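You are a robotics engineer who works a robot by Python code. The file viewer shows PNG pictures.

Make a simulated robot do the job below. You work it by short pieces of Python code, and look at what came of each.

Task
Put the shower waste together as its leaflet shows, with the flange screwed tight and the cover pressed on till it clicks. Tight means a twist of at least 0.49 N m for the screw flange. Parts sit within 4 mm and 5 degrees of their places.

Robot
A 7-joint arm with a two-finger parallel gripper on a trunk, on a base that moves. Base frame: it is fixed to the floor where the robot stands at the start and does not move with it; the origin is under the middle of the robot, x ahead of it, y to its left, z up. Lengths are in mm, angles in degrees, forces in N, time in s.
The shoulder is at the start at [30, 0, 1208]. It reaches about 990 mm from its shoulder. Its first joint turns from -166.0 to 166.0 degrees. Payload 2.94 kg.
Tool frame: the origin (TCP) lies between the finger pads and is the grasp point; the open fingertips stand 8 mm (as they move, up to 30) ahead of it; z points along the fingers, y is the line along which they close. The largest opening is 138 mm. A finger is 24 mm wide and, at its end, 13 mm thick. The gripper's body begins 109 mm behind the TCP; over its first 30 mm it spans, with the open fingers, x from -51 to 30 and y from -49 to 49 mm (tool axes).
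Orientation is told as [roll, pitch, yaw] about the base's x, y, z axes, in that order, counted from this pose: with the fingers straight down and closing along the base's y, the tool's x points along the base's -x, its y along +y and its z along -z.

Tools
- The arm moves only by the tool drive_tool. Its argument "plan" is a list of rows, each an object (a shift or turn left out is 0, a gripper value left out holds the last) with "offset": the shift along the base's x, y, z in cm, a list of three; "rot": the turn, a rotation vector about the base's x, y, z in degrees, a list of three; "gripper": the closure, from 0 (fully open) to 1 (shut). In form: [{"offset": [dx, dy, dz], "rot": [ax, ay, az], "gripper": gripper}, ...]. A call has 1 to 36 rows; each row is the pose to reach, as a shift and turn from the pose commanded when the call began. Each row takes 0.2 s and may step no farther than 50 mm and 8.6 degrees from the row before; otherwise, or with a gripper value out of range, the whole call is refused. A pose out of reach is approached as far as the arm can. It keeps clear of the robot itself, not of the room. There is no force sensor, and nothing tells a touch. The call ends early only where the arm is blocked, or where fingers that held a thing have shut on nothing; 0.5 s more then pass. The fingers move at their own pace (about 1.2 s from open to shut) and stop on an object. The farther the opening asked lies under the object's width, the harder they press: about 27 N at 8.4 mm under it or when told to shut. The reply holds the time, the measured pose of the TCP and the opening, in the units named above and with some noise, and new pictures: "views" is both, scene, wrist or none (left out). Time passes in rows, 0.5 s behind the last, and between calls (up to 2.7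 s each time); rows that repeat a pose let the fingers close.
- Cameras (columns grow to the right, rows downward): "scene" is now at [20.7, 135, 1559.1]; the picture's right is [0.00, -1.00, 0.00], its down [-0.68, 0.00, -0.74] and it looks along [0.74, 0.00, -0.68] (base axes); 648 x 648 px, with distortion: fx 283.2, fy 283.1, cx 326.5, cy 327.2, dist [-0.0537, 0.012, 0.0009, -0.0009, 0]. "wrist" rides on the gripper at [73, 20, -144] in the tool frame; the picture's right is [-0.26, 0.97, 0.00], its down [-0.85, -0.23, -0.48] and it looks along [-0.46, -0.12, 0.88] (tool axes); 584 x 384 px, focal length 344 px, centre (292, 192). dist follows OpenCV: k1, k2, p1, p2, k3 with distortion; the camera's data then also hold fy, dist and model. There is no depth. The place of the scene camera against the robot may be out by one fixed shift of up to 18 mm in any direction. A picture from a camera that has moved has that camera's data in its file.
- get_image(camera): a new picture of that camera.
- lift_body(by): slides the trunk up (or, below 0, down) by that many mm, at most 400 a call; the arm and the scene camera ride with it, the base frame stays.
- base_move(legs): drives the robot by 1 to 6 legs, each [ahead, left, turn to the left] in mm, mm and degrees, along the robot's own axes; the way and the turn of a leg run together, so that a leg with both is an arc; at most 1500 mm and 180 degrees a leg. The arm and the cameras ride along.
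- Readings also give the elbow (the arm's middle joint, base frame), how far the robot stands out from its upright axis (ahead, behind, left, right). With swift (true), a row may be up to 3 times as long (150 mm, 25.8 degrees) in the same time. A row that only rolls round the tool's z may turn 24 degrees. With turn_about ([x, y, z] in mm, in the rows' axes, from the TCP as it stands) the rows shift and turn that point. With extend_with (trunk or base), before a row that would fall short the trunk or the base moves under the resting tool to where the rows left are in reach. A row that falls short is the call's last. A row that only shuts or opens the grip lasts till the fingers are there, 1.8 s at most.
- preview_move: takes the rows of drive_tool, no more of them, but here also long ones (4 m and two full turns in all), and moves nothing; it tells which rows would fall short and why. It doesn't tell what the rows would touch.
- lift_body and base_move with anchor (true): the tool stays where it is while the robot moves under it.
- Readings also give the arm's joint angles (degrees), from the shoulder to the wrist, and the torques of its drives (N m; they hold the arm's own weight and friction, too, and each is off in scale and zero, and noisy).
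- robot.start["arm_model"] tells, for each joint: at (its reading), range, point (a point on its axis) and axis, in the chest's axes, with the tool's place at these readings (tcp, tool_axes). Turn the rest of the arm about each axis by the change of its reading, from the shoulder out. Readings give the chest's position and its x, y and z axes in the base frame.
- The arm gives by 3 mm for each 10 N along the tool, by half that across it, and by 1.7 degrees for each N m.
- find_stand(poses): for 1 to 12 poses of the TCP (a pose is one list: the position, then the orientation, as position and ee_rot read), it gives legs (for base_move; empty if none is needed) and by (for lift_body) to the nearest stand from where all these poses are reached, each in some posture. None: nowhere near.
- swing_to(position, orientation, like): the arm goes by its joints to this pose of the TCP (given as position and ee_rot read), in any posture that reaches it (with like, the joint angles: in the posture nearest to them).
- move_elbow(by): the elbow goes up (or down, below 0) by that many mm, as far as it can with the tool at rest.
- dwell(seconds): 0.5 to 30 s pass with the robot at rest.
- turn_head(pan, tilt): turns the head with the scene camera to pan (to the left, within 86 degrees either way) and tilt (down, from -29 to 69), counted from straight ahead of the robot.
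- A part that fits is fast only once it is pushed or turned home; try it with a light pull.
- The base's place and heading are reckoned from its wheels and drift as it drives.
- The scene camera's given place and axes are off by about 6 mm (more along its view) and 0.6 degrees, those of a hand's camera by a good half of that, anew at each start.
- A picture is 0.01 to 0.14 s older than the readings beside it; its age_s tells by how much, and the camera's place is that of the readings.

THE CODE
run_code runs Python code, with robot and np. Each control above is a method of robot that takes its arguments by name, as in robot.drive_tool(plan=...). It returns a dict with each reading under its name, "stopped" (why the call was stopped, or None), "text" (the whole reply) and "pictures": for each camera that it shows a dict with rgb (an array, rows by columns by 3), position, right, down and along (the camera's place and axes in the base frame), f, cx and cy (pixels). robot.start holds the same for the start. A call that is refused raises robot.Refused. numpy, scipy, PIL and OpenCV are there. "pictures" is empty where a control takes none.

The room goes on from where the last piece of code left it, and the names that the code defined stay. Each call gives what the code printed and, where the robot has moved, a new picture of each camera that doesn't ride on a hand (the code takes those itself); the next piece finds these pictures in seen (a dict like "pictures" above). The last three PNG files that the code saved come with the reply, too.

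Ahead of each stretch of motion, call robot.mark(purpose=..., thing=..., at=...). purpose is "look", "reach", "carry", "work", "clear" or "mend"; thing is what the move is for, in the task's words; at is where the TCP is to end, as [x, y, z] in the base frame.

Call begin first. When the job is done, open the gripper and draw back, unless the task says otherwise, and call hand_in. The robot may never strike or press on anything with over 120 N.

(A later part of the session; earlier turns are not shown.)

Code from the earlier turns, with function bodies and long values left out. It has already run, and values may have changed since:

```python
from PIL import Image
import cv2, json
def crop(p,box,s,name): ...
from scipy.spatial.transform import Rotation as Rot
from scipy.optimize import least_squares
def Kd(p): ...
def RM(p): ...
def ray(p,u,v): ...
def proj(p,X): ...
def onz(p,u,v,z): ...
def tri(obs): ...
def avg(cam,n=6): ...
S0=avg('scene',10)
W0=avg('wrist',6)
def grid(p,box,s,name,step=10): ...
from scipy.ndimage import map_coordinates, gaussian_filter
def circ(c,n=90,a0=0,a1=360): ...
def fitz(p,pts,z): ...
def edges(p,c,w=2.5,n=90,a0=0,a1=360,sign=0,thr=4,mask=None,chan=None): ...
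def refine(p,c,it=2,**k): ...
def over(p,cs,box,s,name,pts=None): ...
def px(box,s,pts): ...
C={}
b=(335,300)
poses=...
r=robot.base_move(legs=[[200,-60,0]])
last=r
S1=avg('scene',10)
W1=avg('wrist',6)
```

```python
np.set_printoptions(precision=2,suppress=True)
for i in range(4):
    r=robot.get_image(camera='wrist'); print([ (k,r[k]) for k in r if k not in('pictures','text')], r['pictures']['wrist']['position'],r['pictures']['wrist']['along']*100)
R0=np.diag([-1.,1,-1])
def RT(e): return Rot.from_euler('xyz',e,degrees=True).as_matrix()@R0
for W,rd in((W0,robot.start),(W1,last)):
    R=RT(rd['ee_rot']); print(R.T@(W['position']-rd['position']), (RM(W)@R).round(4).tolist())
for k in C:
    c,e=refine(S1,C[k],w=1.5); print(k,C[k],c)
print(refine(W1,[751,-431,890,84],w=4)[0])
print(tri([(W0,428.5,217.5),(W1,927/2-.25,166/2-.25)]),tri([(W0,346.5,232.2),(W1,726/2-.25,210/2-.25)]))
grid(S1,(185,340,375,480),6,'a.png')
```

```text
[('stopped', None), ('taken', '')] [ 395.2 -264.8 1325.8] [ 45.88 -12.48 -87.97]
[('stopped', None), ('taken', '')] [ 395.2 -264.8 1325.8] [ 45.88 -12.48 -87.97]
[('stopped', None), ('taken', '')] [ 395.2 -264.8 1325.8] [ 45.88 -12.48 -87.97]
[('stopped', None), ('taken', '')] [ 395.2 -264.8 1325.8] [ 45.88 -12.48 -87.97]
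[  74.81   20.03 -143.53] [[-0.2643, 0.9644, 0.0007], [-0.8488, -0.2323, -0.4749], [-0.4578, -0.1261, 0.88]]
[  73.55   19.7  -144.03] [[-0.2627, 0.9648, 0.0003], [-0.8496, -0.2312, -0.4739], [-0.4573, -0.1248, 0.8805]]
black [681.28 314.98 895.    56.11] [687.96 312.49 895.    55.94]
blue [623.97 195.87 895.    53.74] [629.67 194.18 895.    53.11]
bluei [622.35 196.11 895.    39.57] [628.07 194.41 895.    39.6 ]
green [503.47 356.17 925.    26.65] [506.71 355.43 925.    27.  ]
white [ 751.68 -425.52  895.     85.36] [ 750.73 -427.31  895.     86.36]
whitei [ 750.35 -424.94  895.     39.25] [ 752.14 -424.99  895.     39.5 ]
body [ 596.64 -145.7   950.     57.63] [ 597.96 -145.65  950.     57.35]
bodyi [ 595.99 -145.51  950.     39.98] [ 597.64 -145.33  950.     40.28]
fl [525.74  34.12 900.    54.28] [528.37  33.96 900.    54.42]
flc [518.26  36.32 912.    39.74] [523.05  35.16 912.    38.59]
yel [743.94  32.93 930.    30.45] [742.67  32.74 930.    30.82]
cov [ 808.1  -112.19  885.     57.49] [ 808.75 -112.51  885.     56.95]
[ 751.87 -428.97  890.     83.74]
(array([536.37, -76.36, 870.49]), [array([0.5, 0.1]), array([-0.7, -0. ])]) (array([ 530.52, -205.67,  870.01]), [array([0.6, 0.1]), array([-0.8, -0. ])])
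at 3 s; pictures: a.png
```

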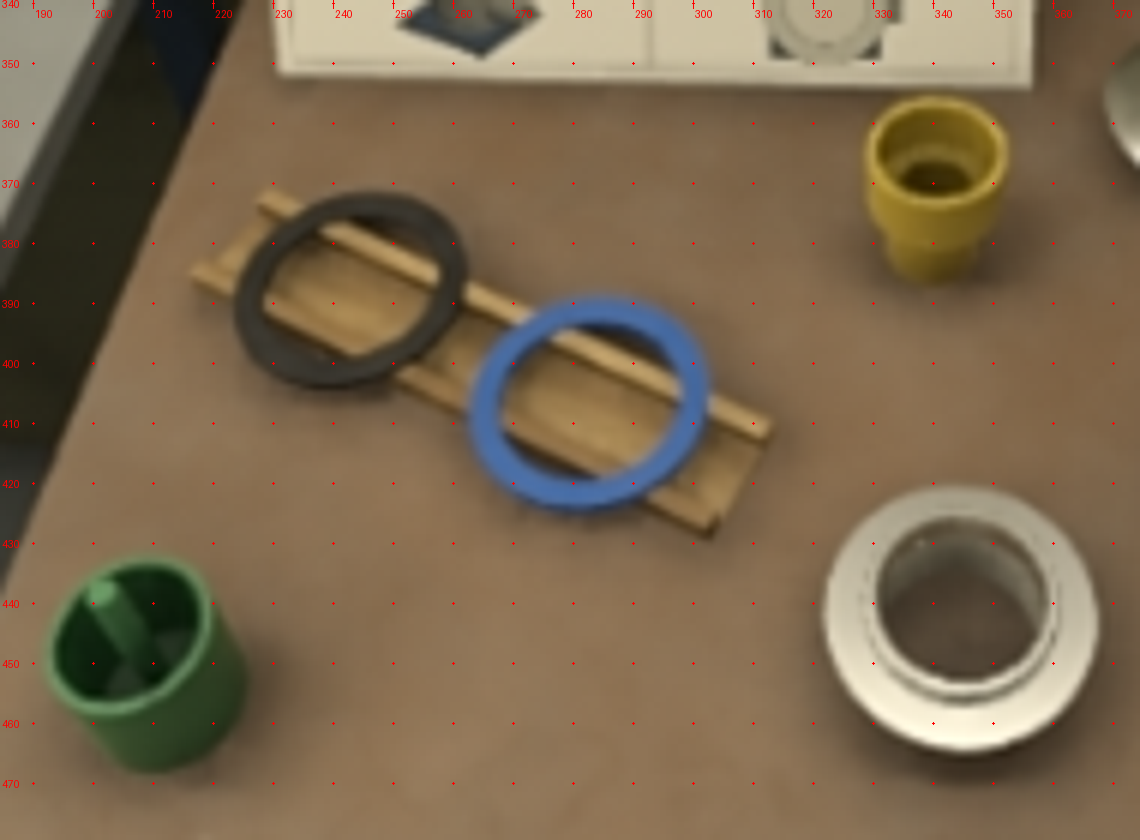

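```python
am=robot.start['arm_model']; Rt0=np.array(am['tool_axes']).T; t0=np.array(am['tcp'])+[0,0,1208]
def orth(M):
    U,_,V=np.linalg.svd(M); return U@V
Rt0=orth(Rt0)
cT=Rt0.T@(W0['position']-t0); cR=orth(RM(W0))@Rt0
print(cT)
def toolpose(w):
    raw=w.get('raw',w); R=orth(RM(raw)).T@cR; return raw['position']-R@cT,R
def eul(R): return Rot.from_matrix(R@R0.T).as_euler('xyz',degrees=True)
print(toolpose(W1)[0],eul(toolpose(W1)[1]))
TC=dict(position=cT,right=cR[0],down=cR[1],along=cR[2],f=W0['f'],cx=292,cy=192)
def onplane(p,u,v,ax,val):
    r=ray(p,u,v); return p['position']+r*(val-p['position'][ax])/r[ax]
for u,v,y in [(152,189.5,-69),(171.7,227,-69),(435,119,69),(438,165.5,69),(121,225.5,-69),(146.5,268.5,-69),(472,141,69),(472,197,69),(63,297.5,-69),(99.5,346,-69),(544.5,195.5,69)]:
    print(u,v,onplane(TC,u,v,1,y))
cmdP,cmdR=toolpose(W1); cmdG=0.
LOG=[]
from scipy.interpolate import PchipInterpolator, CubicSpline
def gw(w): return float(np.clip(1-w/138,0,1))
def mkrows(way,v=42,w=7.5,grip=None,gspan=(0,.8),nmin=2,blend=0):
    # way: list of (pos, euler or yaw); smooth path through them, eased
    e0=eul(cmdR); Q=[np.r_[cmdP,e0]]
    for p_,e in way:
        e=[0,0,e] if np.isscalar(e) else e; Q.append(np.r_[p_,e])
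    Q=np.array(Q,float)
    if abs(Q[0,5]-Q[1,5])>270: Q[0,5]+=360*np.sign(Q[1,5]-Q[0,5])
    L=lambda D:np.maximum(np.linalg.norm(D[:,:3],axis=1)/v,np.linalg.norm(D[:,3:],axis=1)/w)
    s=np.r_[0,np.cumsum(np.maximum(L(np.diff(Q,axis=0)),1e-3))]
    F=PchipInterpolator(s,Q)(np.linspace(0,s[-1],400)); a=np.r_[0,np.cumsum(L(np.diff(F,axis=0)))]
    n=max(nmin,int(np.ceil(a[-1])))
    while True:
        k=np.arange(n)+.5; sp=np.minimum(1,np.minimum(k/2.,(n-k)/2.5)); sp=sp/sp.sum()*a[-1]
        if sp.max()<=1: break
        n+=1
    G=np.array([np.interp(np.cumsum(sp),a,F[:,i]) for i in range(6)]).T; G[-1]=Q[-1]
    gs=[cmdG if grip is None else cmdG+(grip-cmdG)*np.clip(((i+1)/n-gspan[0])/(gspan[1]-gspan[0]),0,1) for i in range(n)]
    return [(g[:3],RT(g[3:]),float(x)) for g,x in zip(G,gs)]
def toplan(rows): return [dict(offset=((p_-cmdP)/10).tolist(),rot=Rot.from_matrix(R@cmdR.T).as_rotvec(degrees=True).tolist(),gripper=g) for p_,R,g in rows]
def run(rows,n=4):
    global cmdP,cmdR,cmdG,last
    r=robot.drive_tool(plan=toplan(rows)); last=r
    cmdP,cmdR,cmdG=np.array(rows[-1][0],float),rows[-1][1],rows[-1][2]
    w=avg('wrist',n); tp,tR=toolpose(w); w['width']=r['gripper_width']; w['rd']={k:v for k,v in r.items() if k not in('pictures',)}; LOG.append(w)
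    print('#',len(LOG)-1,'rows',len(rows),'stopped',r['stopped'],'cmd',cmdP,eul(cmdR),'\n  is',tp,eul(tR),'read',r['position'],'w',r['gripper_width'],'\n  q',r['joint angles'],'tq',r['joint torques'],'chest',r['chest position'])
    if r['stopped']: print(r['text'])
    return w
def go(way,**k): return run(mkrows(way,**k))
print(robot.preview_move(plan=toplan(mkrows([([515,-130,1125],10),([600,150,1030],28),([684,314,950],40),([684,314,905],40)])))['text'])
```

```text
[  74.04   20.44 -144.33]
[ 469.16 -285.11 1181.42] [ 0.05  0.03 -0.  ]
152 189.5 [ 14.02 -69.     8.64]
171.7 227 [ -9.46 -69.     8.57]
435 119 [15.82 69.    2.63]
438 165.5 [-7.41 69.    3.36]
121 225.5 [ 15.37 -69.   -25.54]
146.5 268.5 [ -8.1  -69.   -25.96]
472 141 [ 18.66  69.   -32.59]
472 197 [ -4.72  69.   -31.43]
63 297.5 [ 15.91 -69.   -66.05]
99.5 346 [ -6.53 -69.   -66.74]
544.5 195.5 [ 18.69  69.   -71.01]
every row is in reach
at 3 s; pictures: scene
```

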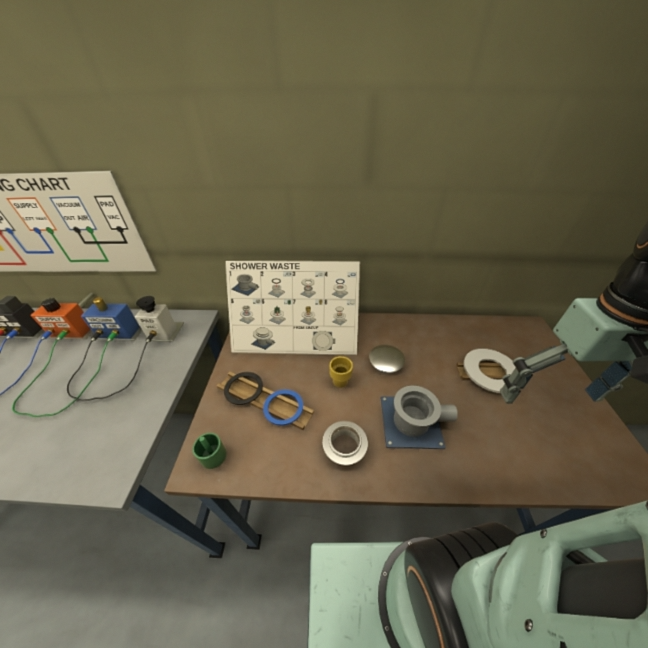

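```python
robot.mark(purpose='reach',thing='black seal ring',at=[686,314,905])
w=go([([525,-130,1115],10)]); 
def show(w,name='a.png',s=2): Image.fromarray(w['rgb']).resize((int(584*s),int(384*s)),Image.BICUBIC).save(name)
show(w,'a.png')
w=go([([610,140,1030],30)]); show(w,'b.png')
```

```text
# 0 rows 7 stopped None cmd [ 525. -130. 1115.] [ 0.  0. 10.] 
  is [ 525.71 -127.91 1116.79] [-0.18 -0.11  9.9 ] read [524.8, -129.4, 1115.7] w 138.0 
  q [-20.3, -5.8, -32.1, 131.4, -4.1, 53.4, -19.2] tq [-0.22, -4.77, -0.23, -7.01, 0.0, 0.01, -0.03] chest [197.0, -57.7, 1208.0]
# 1 rows 10 stopped None cmd [ 610.  140. 1030.] [ 0.  0. 30.] 
  is [ 610.57  142.14 1031.14] [-0.13  0.06 29.67] read [610.6, 140.8, 1031.0] w 138.0 
  q [-39.6, 21.7, -14.1, 114.7, 7.2, 44.4, -8.4] tq [0.01, -12.89, -0.98, -5.76, 0.01, -0.04, -0.05] chest [198.2, -55.9, 1207.2]
at 7 s; pictures: scene, a.png, b.png
```

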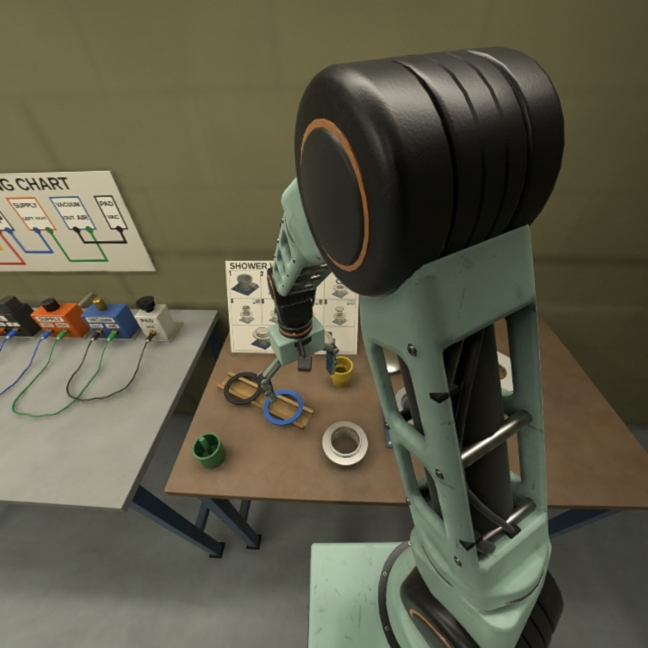

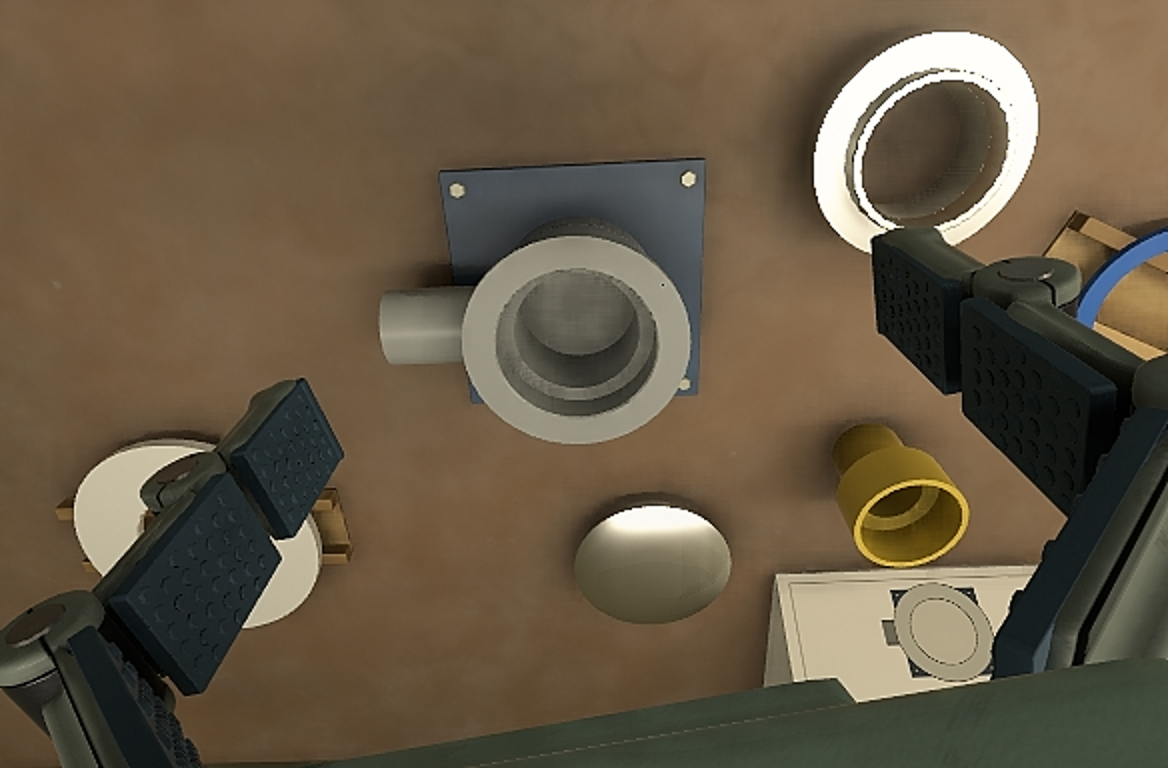

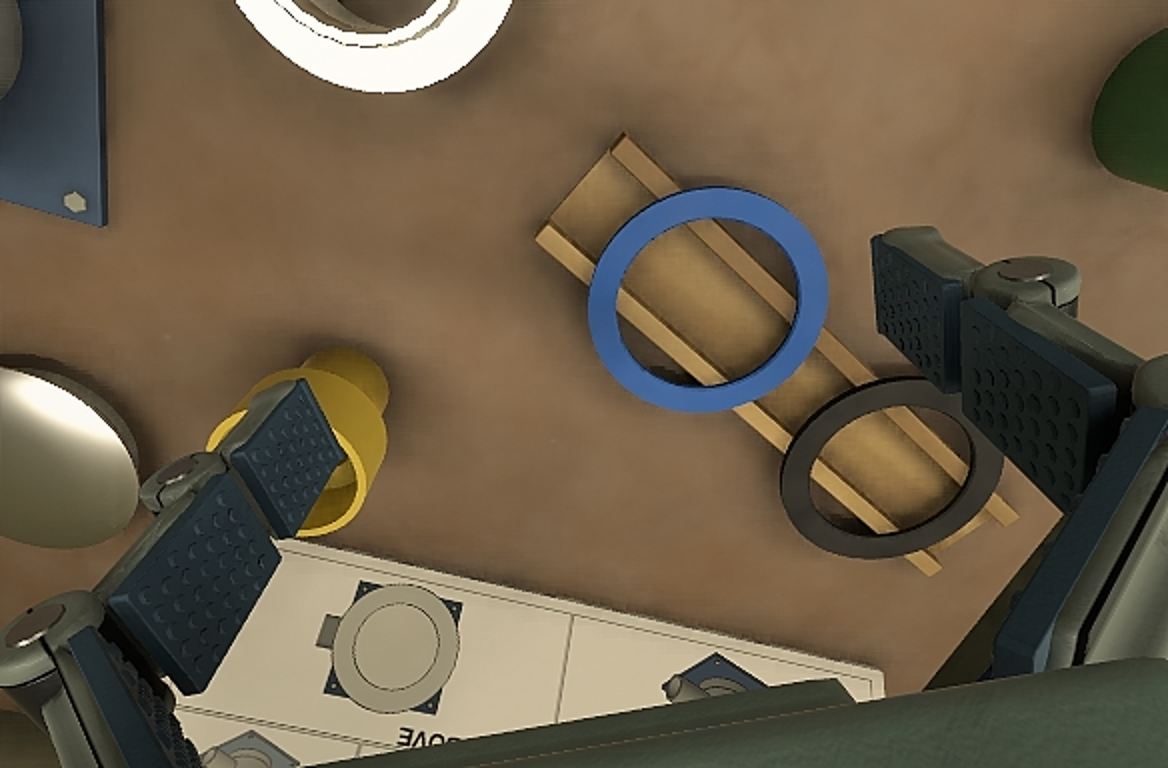

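```python
print(seen['scene']['position'],seen['scene']['along'],S1['position'],S1['along'])
print(refine(LOG[1],fitz(LOG[1],px((0,0),2,[(783,490),(900,385),(998,470),(880,558)]),888))[0])
w=go([([678,304,965],45)]); show(w,'b.png')
s=robot.get_image(camera='scene')['pictures']['scene'];print(s['position'])
```

```text
[ 218.6   77.9 1558.3] [ 0.74 -0.   -0.68] [ 218.2   77.9 1558.9] [ 0.74 -0.   -0.68]
[699.01 326.13 888.    55.76]
# 2 rows 7 stopped None cmd [678. 304. 965.] [ 0.  0. 45.] 
  is [678.21 306.72 964.72] [-0.11  0.07 44.94] read [676.6, 305.7, 964.6] w 138.0 
  q [-43.4, 46.6, -6.7, 82.6, 6.1, 51.2, -9.9] tq [-0.2, -19.2, -1.75, -6.27, -0.19, -0.01, 0.05] chest [198.1, -55.9, 1207.2]
[ 218.5   77.9 1558.3]
at 9 s; pictures: scene, b.png
```

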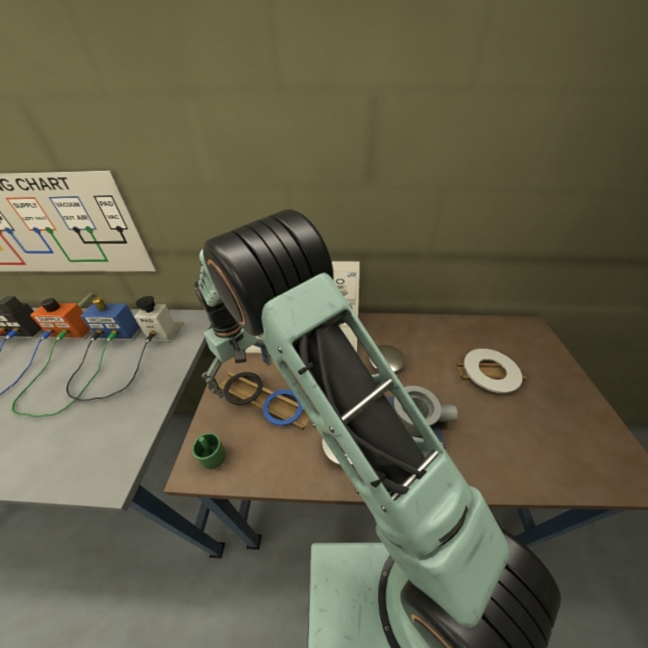

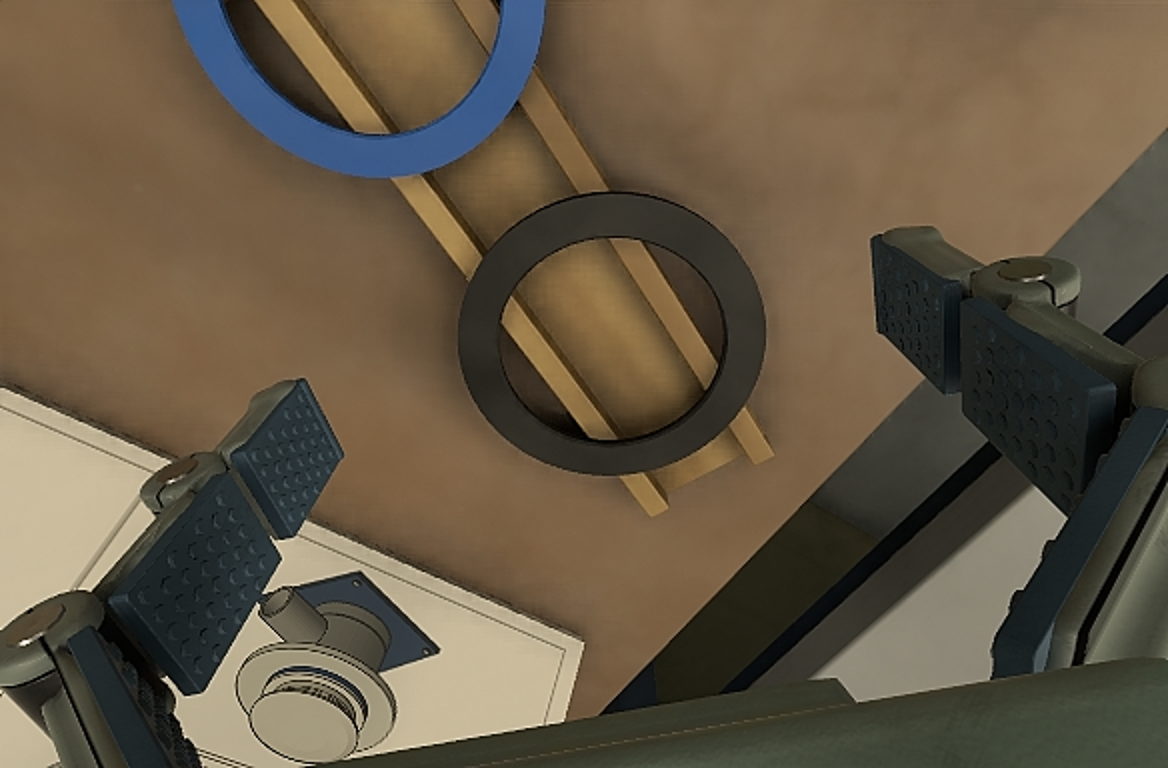

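```python
PAR={k:0. for k in ['mx','my','mz','ma','mb','mc']}
PRI={'mx':(0,3.5),'my':(0,3.5),'mz':(0,3.5),'ma':(0,.4),'mb':(0,.4),'mc':(0,.4)}
def mount(P=None):
    P=P or PAR
    return cT+[P['mx'],P['my'],P['mz']], cR@Rot.from_rotvec([P['ma'],P['mb'],P['mc']],degrees=True).as_matrix().T
def cam(w,P=None):
    P=P or PAR
    if w is None: tp,tR=np.zeros(3),np.eye(3)
    else:
        if 'tp' not in w: w['tp']=toolpose(w)
        tp,tR=w['tp']
    t,R=mount(P); M=R@tR.T
    return dict(position=tp+tR@t,right=M[0],down=M[1],along=M[2],f=344.4,cx=291.5,cy=191.5,rgb=None if w is None else w['rgb'])
def rays(p,uv):
    uv=np.asarray(uv,float); return np.c_[(uv[:,0]-p['cx'])/p['f'],(uv[:,1]-p['cy'])/p['f'],np.ones(len(uv))]@RM(p)
def pj(p,X):
    c=(np.atleast_2d(X)-p['position'])@RM(p).T; return c[:,:2]/c[:,2:]*p['f']+[p['cx'],p['cy']]
def cres(p,c,uv):
    d=rays(p,uv); X=p['position']+d*((c[2]-p['position'][2])/d[:,2])[:,None]
    t=np.arctan2(X[:,1]-c[1],X[:,0]-c[0]); f=lambda t:pj(p,np.c_[c[0]+c[3]*np.cos(t),c[1]+c[3]*np.sin(t),np.full(len(t),c[2])])
    a=f(t);b=f(t+.01);T=(b-a);T/=np.linalg.norm(T,axis=1)[:,None]; e=uv-a
    return e[:,0]*T[:,1]-e[:,1]*T[:,0]
OBS=[];POBS=[];TIP=[]
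def cc(key,P=None):
    P=P or PAR; n,z,r_=key; return np.array([P[n+'.x'],P[n+'.y'],P[n+'.'+z],P[n+'.'+r_]])
def setp(n,**k):
    for a,b in k.items(): PAR[n+'.'+a]=float(b)
def fmask(polys):
    m=np.ones((384,584),np.uint8)
    for q in polys: cv2.fillPoly(m,[np.array(q,np.int32)//2],0)
    m=cv2.erode(m,np.ones((11,11),np.uint8),borderValue=1); return lambda u,v:m[int(v),int(u)]>0
BODYP=[(290,768),(836,677),(856,700),(1168,655),(1168,768)]
MOPEN=fmask([[(0,610),(95,590),(150,515),(138,485),(215,450),(255,395),(305,376),(345,456),(282,546),(200,695),(178,700),(205,768),(0,768)],[(868,236),(935,224),(975,260),(1075,256),(1085,320),(1168,355),(1168,700),(992,680),(995,630),(1062,510),(874,334)],BODYP])
def addc(w,key,side=None,init=None,mask=MOPEN,wd=3,half=75,**k):
    p=cam(w); c=cc(key) if init is None else init
    az=np.degrees(np.arctan2(c[1]-p['position'][1],c[0]-p['position'][0]))
    a0,a1={None:(0,360),'far':(az-half,az+half),'near':(az+180-half,az+180+half)}[side] if not isinstance(side,tuple) else side
    e=edges(p,c,w=wd,a0=a0,a1=a1,n=int((a1-a0)/6),mask=mask,**k)
    OBS[:]=[o for o in OBS if not(o[0] is w and o[1]==key)]
    if len(e)>2: OBS.append((w,key,e))
    return e
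def resid(P,obs,pobs,tips):
    R=[];cams={}
    def gc(w):
        if id(w) not in cams: cams[id(w)]=cam(w,P)
        return cams[id(w)]
    for w,key,e in obs: R.append(cres(gc(w),cc(key,P),e)/.8)
    for w,n,uv in pobs: R.append((pj(gc(w),[P[n+'.x'],P[n+'.y'],P[n+'.z']])[0]-uv)/.4)
    for f,uv in tips: R.append((pj(gc(None),f(P))[0]-uv)/.7)
    R.append(np.array([(P[k]-m)/s for k,(m,s) in PRI.items()]))
    return R
def solve(free=None,verb=True):
    fk=lambda k: free is None or k.split('.')[0] in free
    keys=[k for k in PAR if fk(k)]
    obs=[o for o in OBS if fk(o[1][0])];pobs=[o for o in POBS if fk(o[1])]
    x0=np.array([PAR[k] for k in keys])
    def f(x):
        P=dict(PAR);P.update(zip(keys,x)); return np.r_[np.concatenate(resid(P,obs,pobs,TIP)),(x-x0)/100]
    s=least_squares(f,x0,loss='soft_l1'); PAR.update(zip(keys,s.x)); sd=np.sqrt(np.diag(np.linalg.pinv(s.jac.T@s.jac)))
    if verb:
        print('; '.join(f'{k}={PAR[k]:.2f}({d:.1f})' for k,d in zip(keys,sd)))
        R=resid(PAR,obs,pobs,TIP); vi=lambda w:[i for i,l in enumerate(LOG) if l is w]
        print([(vi(o[0]),'.'.join(o[1]),len(r_),round(float(np.sqrt(np.mean(r_**2))*.8),2)) for o,r_ in zip(obs,R)])
        print([ (o[1],(r_*.4).round(1).tolist()) for o,r_ in zip(pobs,R[len(obs):])]); 
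        if free is None: print([(r_*.7).round(1).tolist() for r_ in R[len(obs)+len(pobs):-1]])
def ini(w,pts,z): return fitz(cam(w),px((0,0),2,pts),z)
setp('body',x=596,y=-144,zt=947,ro=57.5,ri=40.5)
setp('blue',x=630,y=200,zt=886,ro=54,ri=40)
setp('black',x=698,y=325,zt=888,zb=884,ro=55,ri=40)
setp('white',x=752,y=-429,zt=890,ro=84,ri=41)
setp('fl',x=530,y=38,zt=897,ro=55)
setp('yel',x=745,y=38,zt=930,ro=33,ri=29)
L0,L1,L2=LOG[:3]
def sc(c,r_,dz=0): return np.array([c[0],c[1],c[2]+dz,r_])
for w,pts in ((W1,[(773,330),(850,407),(850,233),(915,385)]),(L0,[(462,340),(577,236),(690,338),(578,443)])):
    c=ini(w,pts,947); addc(w,('body','zt','ro'),init=c,sign=-1); addc(w,('body','zt','ri'),init=sc(c,40.5),sign=1)
for w,pts in ((L1,[(588,305),(715,188),(828,295),(700,412)]),(L2,[(174,10),(380,178),(545,10),(250,132),(500,120)])):
    c=ini(w,pts,886); addc(w,('blue','zt','ro'),init=c,sign=-1,chan=[-.1,0,1]); addc(w,('blue','zt','ri'),init=sc(c,40.5),sign=1,chan=[-.1,0,1])
for w,pts in ((L1,[(783,490),(900,383),(998,470),(880,558)]),(L2,[(459,335),(612,194),(765,330),(612,475)])):
    c=ini(w,pts,888); print(c)
    addc(w,('black','zt','ro'),'far',init=c,sign=1); addc(w,('black','zt','ri'),'near',init=sc(c,40.5),sign=-1)
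    addc(w,('black','zb','ro'),'near',init=sc(c,c[3],-4),sign=1); addc(w,('black','zb','ri'),'far',init=sc(c,40.5,-4),sign=-1)
c=ini(W1,[(404,535),(505,461),(607,540),(510,620)],890); addc(W1,('white','zt','ro'),init=c,sign=-1);addc(W1,('white','zt','ri'),'near',init=sc(c,41),sign=1)
addc(L0,('white','zt','ro'),'far',init=c,sign=-1,wd=4,half=100)
for w,pts in ((W1,[(1052,130),(1115,203),(1150,8),(1075,65)]),(L0,[(813,170),(950,31),(1039,110),(990,215)]),(L1,[(238,5),(385,93),(512,4),(300,70)])):
    c=ini(w,pts,897); addc(w,('fl','zt','ro'),init=c,sign=-1)
c=ini(L0,[(853,530),(920,479),(969,512),(900,567)],930); addc(L0,('yel','zt','ro'),init=c,sign=-1,wd=2)
addc(L1,('yel','zt','ro'),init=ini(L1,[(206,447),(240,410),(362,495),(310,536)],930),sign=-1)
for n,X,ob in (('b1',[536,-76,872],[(W1,927,166),(L0,688,179)]),('b2',[530,-205,872],[(W1,726,210),(L0,457,190.5)]),('r1',[750,380,884],[(L1,931,576),(L2,651,517)]),('r2',[710,410,884],[(L1,1019,517),(L2,774,455)]),('p1',[675,-70,870],[(L0,698,394),(L1,103,226)])):
    setp(n,x=X[0],y=X[1],z=X[2])
    for w,u,v in ob: POBS.append((w,n,np.array([u/2-.25,v/2-.25])))
setp('tip',hw=11.7,z=8,y=69); PRI.update({'tip.z':(8,.3),'tip.y':(69.3,.5),'tip.hw':(11.7,.5)})
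for sx,sy,uv in ((1,-1,(152,189.5)),(-1,-1,(171.7,227)),(1,1,(435,119)),(-1,1,(438,165.5))):
    TIP.append(((lambda P,sx=sx,sy=sy:[sx*P['tip.hw'],sy*P['tip.y'],P['tip.z']]),np.array(uv)))
solve()
```

```text
[699.87 326.32 888.    54.49]
[698.42 329.55 888.    54.33]
mx=-4.44(0.7); my=-2.95(0.4); mz=-0.41(1.1); ma=-0.52(0.1); mb=0.87(0.1); mc=-0.10(0.1); body.x=601.18(0.8); body.y=-139.05(0.3); body.zt=936.69(1.4); body.ro=58.95(0.1); body.ri=42.06(0.1); blue.x=639.24(0.6); blue.y=208.14(0.3); blue.zt=877.31(1.3); blue.ro=55.14(0.1); blue.ri=42.26(0.1); black.x=702.91(0.6); black.y=332.06(0.4); black.zt=877.94(1.5); black.zb=874.35(1.5); black.ro=56.81(0.2); black.ri=41.63(0.1); white.x=761.33(2.5); white.y=-431.30(1.2); white.zt=870.10(3.2); white.ro=86.24(0.6); white.ri=42.04(0.5); fl.x=527.35(0.6); fl.y=43.96(0.3); fl.zt=898.26(1.3); fl.ro=55.25(0.1); yel.x=731.30(0.8); yel.y=46.07(0.4); yel.zt=941.22(1.4); yel.ro=32.59(0.1); yel.ri=29.00(100.0); b1.x=537.26(1.0); b1.y=-69.68(0.7); b1.z=861.66(2.7); b2.x=531.74(1.0); b2.y=-201.42(0.6); b2.z=860.23(2.4); r1.x=762.77(1.4); r1.y=387.70(1.2); r1.z=875.72(2.4); r2.x=711.57(1.2); r2.y=413.80(1.7); r2.z=876.07(2.7); p1.x=673.84(1.0); p1.y=-66.60(0.6); p1.z=865.95(1.5); tip.hw=11.71(0.3); tip.z=8.00(0.3); tip.y=69.32(0.5)
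[([], 'body.zt.ro', 33, 0.21), ([], 'body.zt.ri', 32, 0.79), ([0], 'body.zt.ro', 59, 0.34), ([0], 'body.zt.ri', 60, 0.3), ([1], 'blue.zt.ro', 60, 0.36), ([1], 'blue.zt.ri', 60, 0.51), ([2], 'blue.zt.ro', 29, 0.67), ([2], 'blue.zt.ri', 27, 0.5), ([1], 'black.zt.ro', 23, 0.43), ([1], 'black.zt.ri', 21, 0.73), ([1], 'black.zb.ro', 16, 0.39), ([1], 'black.zb.ri', 21, 0.45), ([2], 'black.zt.ro', 25, 0.22), ([2], 'black.zt.ri', 24, 0.18), ([2], 'black.zb.ro', 25, 0.2), ([2], 'black.zb.ri', 22, 0.83), ([], 'white.zt.ro', 60, 0.71), ([], 'white.zt.ri', 25, 0.19), ([0], 'white.zt.ro', 8, 3.13), ([], 'fl.zt.ro', 31, 1.28), ([0], 'fl.zt.ro', 50, 0.61), ([1], 'fl.zt.ro', 20, 0.37), ([0], 'yel.zt.ro', 60, 0.21), ([1], 'yel.zt.ro', 18, 0.31)]
[('b1', [0.0, -0.1]), ('b1', [-0.0, 0.0]), ('b2', [0.0, 0.1]), ('b2', [0.0, -0.1]), ('r1', [0.0, -0.0]), ('r1', [-0.0, 0.0]), ('r2', [0.2, -0.3]), ('r2', [-0.2, 0.1]), ('p1', [0.0, -0.4]), ('p1', [-0.1, 0.2])]
[[0.2, 0.8], [0.1, 1.3], [-0.5, -0.6], [0.2, -0.9]]
at 9 s; pictures: none, as the robot has not moved
```

```python
def ov(w,name,box=(0,0,584,384),s=2,extra=[]):
    ob=[o for o in OBS if o[0] is w]; over(cam(w),[cc(o[1]) for o in ob]+list(extra),box,s,name,np.vstack([o[2] for o in ob]) if ob else None)
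ov(L1,'a.png',(270,70,530,300),4.5);ov(L2,'b.png',(70,0,400,260),4)
w=avg('wrist',4); print(w['position'],L2['position'],w['along']-L2['along'],np.abs(w['rgb'].astype(float)-L2['rgb']).mean(),w['age_s'],L2['age_s'])
g=lambda w:cv2.cvtColor(w['rgb'],cv2.COLOR_RGB2GRAY).astype(np.float32)[60:260,200:420]
print(cv2.phaseCorrelate(g(w),g(L2)))
PAR['mf']=0.;PRI['mf']=(0,3);PAR['mu']=0.;PAR['mv']=0.;PRI['mu']=PRI['mv']=(0,3)
def cam(w,P=None):
    P=P or PAR
    if w is None: tp,tR=np.zeros(3),np.eye(3)
    else:
        if 'tp' not in w: w['tp']=toolpose(w)
        tp,tR=w['tp']
    t,R=mount(P); M=R@tR.T
    return dict(position=tp+tR@t,right=M[0],down=M[1],along=M[2],f=344.4+P['mf'],cx=291.5+P['mu'],cy=191.5+P['mv'],rgb=None if w is None else w['rgb'])
OBS[:]=[o for o in OBS if not(o[0] is L0 and o[1][0]=='white')]
solve()
```

```text
[ 611.3  269.2 1109.1] [ 611.3  269.2 1109.1] [0. 0. 0.] 0.4283987942351598 0.12 0.12
((0.5058459511020601, -0.003610385136440186), 1.0003351608488296)
mx=-6.14(1.2); my=-2.69(0.5); mz=4.15(1.9); ma=-0.49(0.2); mb=2.56(0.3); mc=0.12(0.2); body.x=598.26(1.5); body.y=-139.20(0.5); body.zt=944.13(2.6); body.ro=58.79(0.2); body.ri=41.93(0.1); blue.x=637.43(0.8); blue.y=207.32(0.4); blue.zt=882.25(1.8); blue.ro=55.16(0.1); blue.ri=42.27(0.1); black.x=701.61(0.8); black.y=331.05(0.5); black.zt=881.68(1.8); black.zb=878.35(1.8); black.ro=56.67(0.2); black.ri=41.43(0.2); white.x=763.21(59.6); white.y=-433.93(27.4); white.zt=872.83(73.9); white.ro=87.29(14.4); white.ri=42.44(7.0); fl.x=524.44(1.0); fl.y=43.68(0.4); fl.zt=905.66(2.1); fl.ro=55.24(0.1); yel.x=730.40(1.2); yel.y=45.62(0.6); yel.zt=944.52(1.9); yel.ro=32.57(0.1); yel.ri=29.00(100.0); b1.x=532.91(1.7); b1.y=-70.22(0.8); b1.z=873.51(3.8); b2.x=527.31(1.9); b2.y=-201.22(0.7); b2.z=871.93(3.9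); r1.x=762.51(1.6); r1.y=387.32(1.4); r1.z=877.79(2.7); r2.x=710.95(1.4); r2.y=413.02(1.9); r2.z=878.64(3.1); p1.x=670.48(1.8); p1.y=-67.17(0.8); p1.z=874.63(3.0); tip.hw=11.76(0.3); tip.z=7.98(0.3); tip.y=69.47(0.5); mf=-10.44(3.6); mu=-2.06(1.4); mv=-10.93(2.2)
[([], 'body.zt.ro', 33, 0.21), ([], 'body.zt.ri', 32, 0.79), ([0], 'body.zt.ro', 59, 0.27), ([0], 'body.zt.ri', 60, 0.31), ([1], 'blue.zt.ro', 60, 0.31), ([1], 'blue.zt.ri', 60, 0.48), ([2], 'blue.zt.ro', 29, 0.71), ([2], 'blue.zt.ri', 27, 0.53), ([1], 'black.zt.ro', 23, 0.33), ([1], 'black.zt.ri', 21, 0.73), ([1], 'black.zb.ro', 16, 0.35), ([1], 'black.zb.ri', 21, 0.31), ([2], 'black.zt.ro', 25, 0.2), ([2], 'black.zt.ri', 24, 0.14), ([2], 'black.zb.ro', 25, 0.19), ([2], 'black.zb.ri', 22, 0.81), ([], 'white.zt.ro', 60, 0.7), ([], 'white.zt.ri', 25, 0.2), ([], 'fl.zt.ro', 31, 0.68), ([0], 'fl.zt.ro', 50, 0.51), ([1], 'fl.zt.ro', 20, 0.48), ([0], 'yel.zt.ro', 60, 0.21), ([1], 'yel.zt.ro', 18, 0.34)]
[('b1', [-0.0, 0.1]), ('b1', [0.0, -0.1]), ('b2', [0.0, 0.1]), ('b2', [0.0, -0.1]), ('r1', [0.1, -0.2]), ('r1', [-0.1, 0.1]), ('r2', [0.3, -0.4]), ('r2', [-0.3, 0.2]), ('p1', [0.0, -0.4]), ('p1', [-0.1, 0.2])]
[[0.3, 0.7], [0.0, 1.2], [-0.8, -0.5], [0.2, -0.8]]
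at 9 s; pictures: a.png, b.png
```

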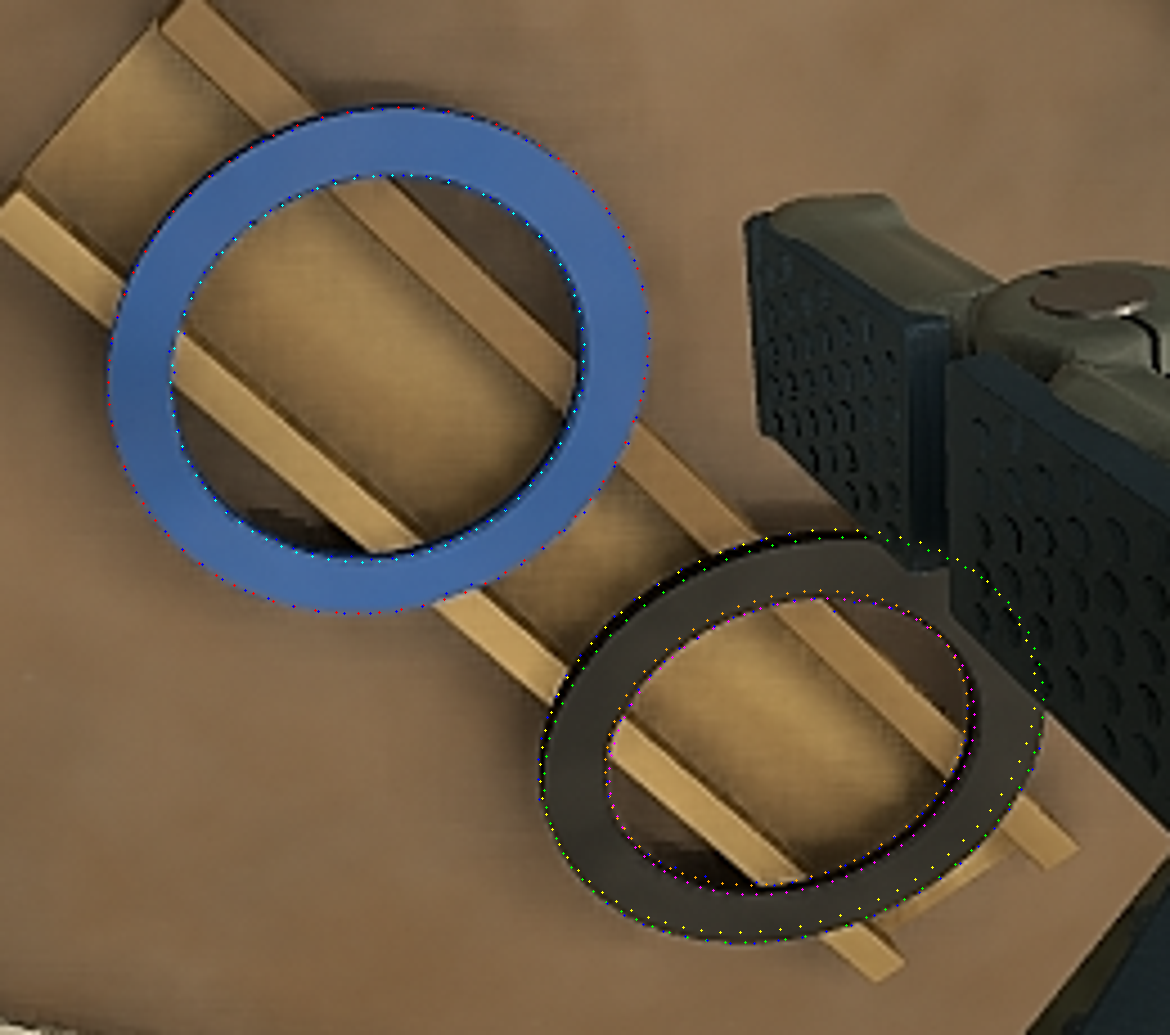

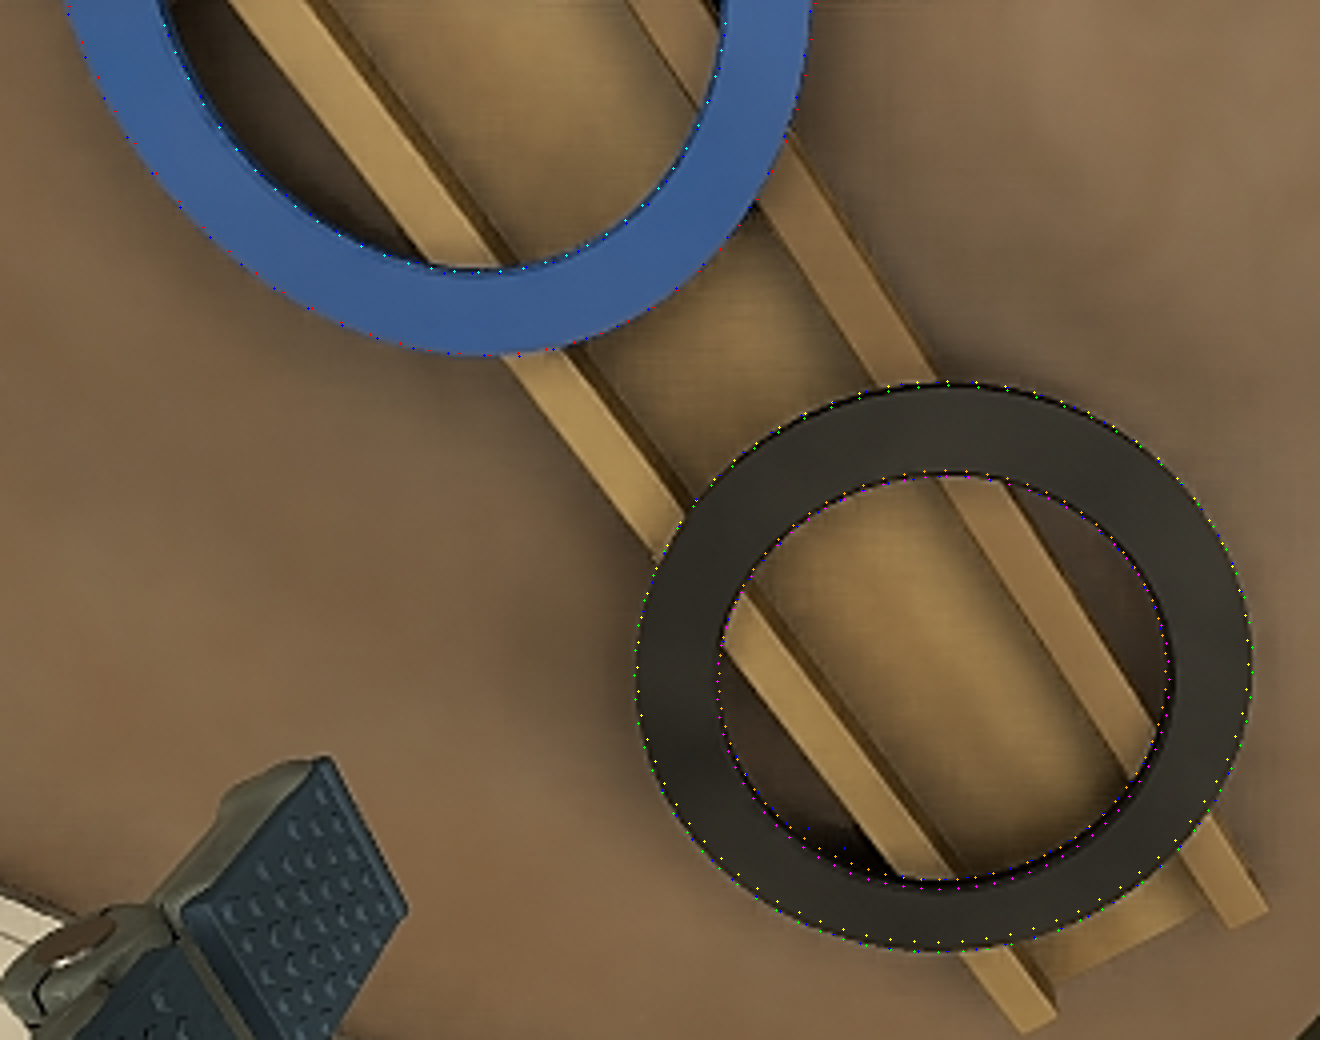

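```python
for k in('mf','mu','mv'): PAR[k]=0;PRI[k]=(0,.3)
solve(verb=False)
def rect(p,z,x0,x1,y0,y1,s=1.,img=None):
    xs=np.arange(x1,x0,-s);ys=np.arange(y1,y0,-s);Y,X=np.meshgrid(ys,xs)
    uv=(pj if 'dist' not in p else proj)(p,np.c_[X.ravel(),Y.ravel(),np.full(X.size,z)]).reshape(*X.shape,2).astype(np.float32)
    return cv2.remap(p['rgb'] if img is None else img,uv[...,0],uv[...,1],cv2.INTER_CUBIC)
def tex(w,z,box):
    a=rect(cam(w),z,*box,img=w['rgb'].astype(np.float32))+1
    m=((a[...,0]/a[...,1]>1.15)&(a[...,0]/a[...,1]<1.5)&(a[...,1]/a[...,2]>1.15)&(a[...,1]/a[...,2]<1.55)&(a[...,0]>85)).astype(np.uint8)
    m=cv2.erode(m,np.ones((13,13),np.uint8)).astype(np.float32)
    g=np.log(np.maximum(a.mean(2),1)); f=lambda s:gaussian_filter(g*m,s)/(gaussian_filter(m,s)+1e-6)
    m2=cv2.erode(m,np.ones((13,13),np.uint8))
    return ((f(1.3)-f(5))*m2).astype(np.float32),m2
box=(400,900,-500,480)
ims=[np.clip(128+tex(w,866,box)[0]*6000,0,255).astype(np.uint8) for w in(W1,L0,L1,L2)]
Image.fromarray(np.vstack([np.hstack(ims[:2]),np.hstack(ims[2:])])).save('a.png')
```

```text
at 9 s; pictures: a.png
```

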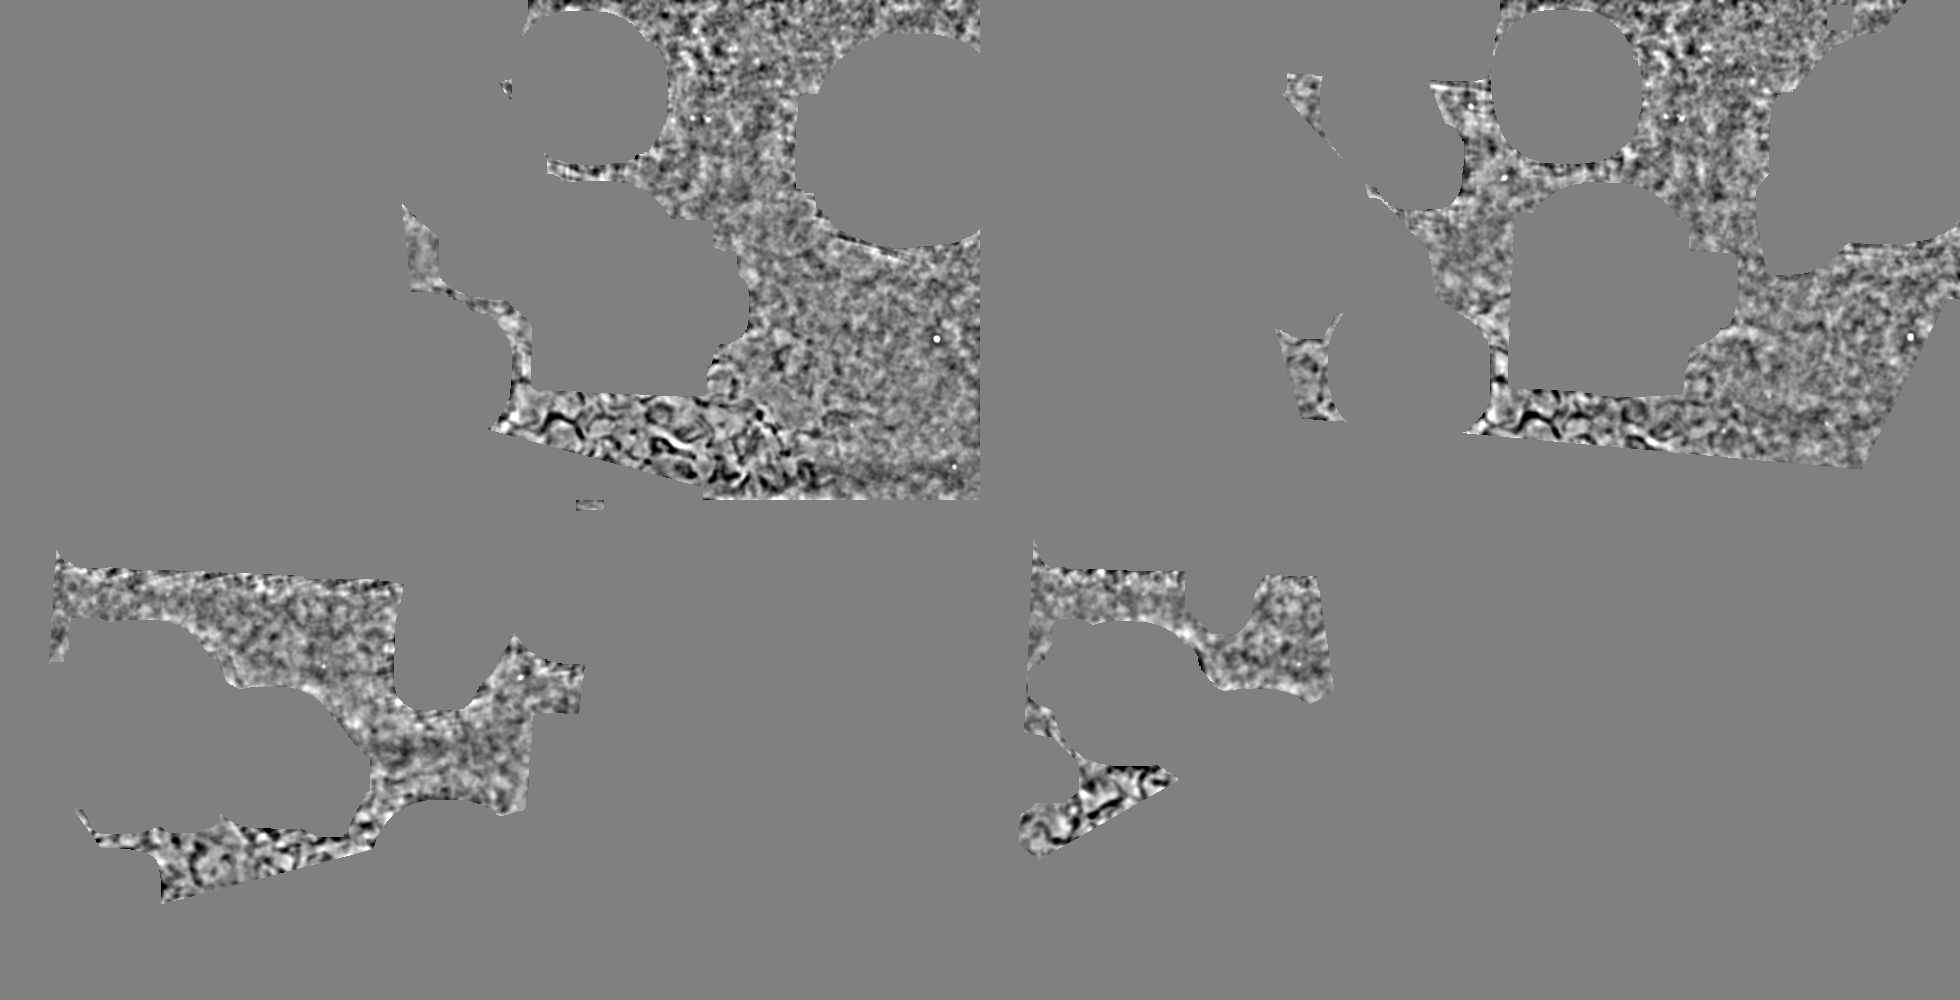

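```python
S2=avg('scene',6)
def ecc(a,b,box):
    g=lambda w:cv2.cvtColor(w['rgb'],cv2.COLOR_RGB2GRAY).astype(np.float32)[box[1]:box[3],box[0]:box[2]]
    return cv2.findTransformECC(g(a),g(b),np.eye(2,3,dtype=np.float32),cv2.MOTION_TRANSLATION)[1][:,2]
print(ecc(S1,S2,(5,170,180,440)),ecc(S1,S2,(160,425,260,560)))
def speck(w,X,rad=7):
    u,v=pj(cam(w),X)[0]; g=w['rgb'].astype(float).mean(2); d=gaussian_filter(g,1.1)-gaussian_filter(g,3)
    u0,v0=int(round(u)),int(round(v)); sub=d[v0-rad:v0+rad+1,u0-rad:u0+rad+1]; j,i=np.unravel_index(sub.argmax(),sub.shape); i+=u0-rad;j+=v0-rad
    q=lambda a,b,c:.5*(a-c)/(a-2*b+c)
    return np.array([i+q(*d[j,i-1:i+2]),j+q(*d[j-1:j+2,i])]),d[j,i]
SP={'s1':[(W1,936,339),(L0,930,337)],'s2':[(W1,708,120),(L0,701,118)],'s3':[(L0,524,177),(L1,520,177)],'s4':[(L1,323,165),(L2,318,164)]}
for n,ob in SP.items():
    o=[]
    for w,a,b in ob:
        uv,d=speck(w,[900-b,480-a,866],2); o.append((cam(w),*uv)); POBS.append((w,n,uv)); print(n,uv,round(d,1))
    X,e=tri(o); print(X,e); setp(n,x=X[0],y=X[1],z=X[2])
from skimage import __version__
```

```text
[-0.43 -0.11] [-0.2   0.23]
s1 [194.32 171.51] 5.1
s1 [ 28.08 141.85] 6.4
[ 567.27 -462.77  850.61] [array([0. , 0.3]), array([ 0. , -0.3])]
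s2 [373.21 254.71] 1.7
s2 [244.2  269.59] 1.9
[ 796.7  -226.18  847.77] [array([0.1, 0.3]), array([-0. , -0.4])]
s3 [366.24 226.22] 3.3
s3 [ 83.06 167.9 ] 4.2
[725.97 -42.69 860.77] [array([ 0. , -0.1]), array([-0. ,  0.1])]
s4 [275.98 220.  ] 2.1
s4 [68.73 93.51] 2.3
[739.93 157.54 857.27] [array([-0.2,  0.4]), array([ 0.4, -0.5])]
Traceback (most recent call last):
  File "code14", line 18, in <module>
    from skimage import __version__
ModuleNotFoundError: No module named 'skimage'
at 9 s; pictures: none, as the robot has not moved
```

```python
F=np.mean([w['rgb'].astype(float) for w in (W0,W1,L0)],0); Fg=(255*(F/255)**.55).astype(np.uint8)
grid(Fg,(105,182,180,275),11,'a.png',5); grid(Fg,(428,110,495,205),11,'b.png',5)
ov(L0,'c.png',(180,0,540,320),3.5)
```

```text
at 9 s; pictures: a.png, b.png, c.png
```

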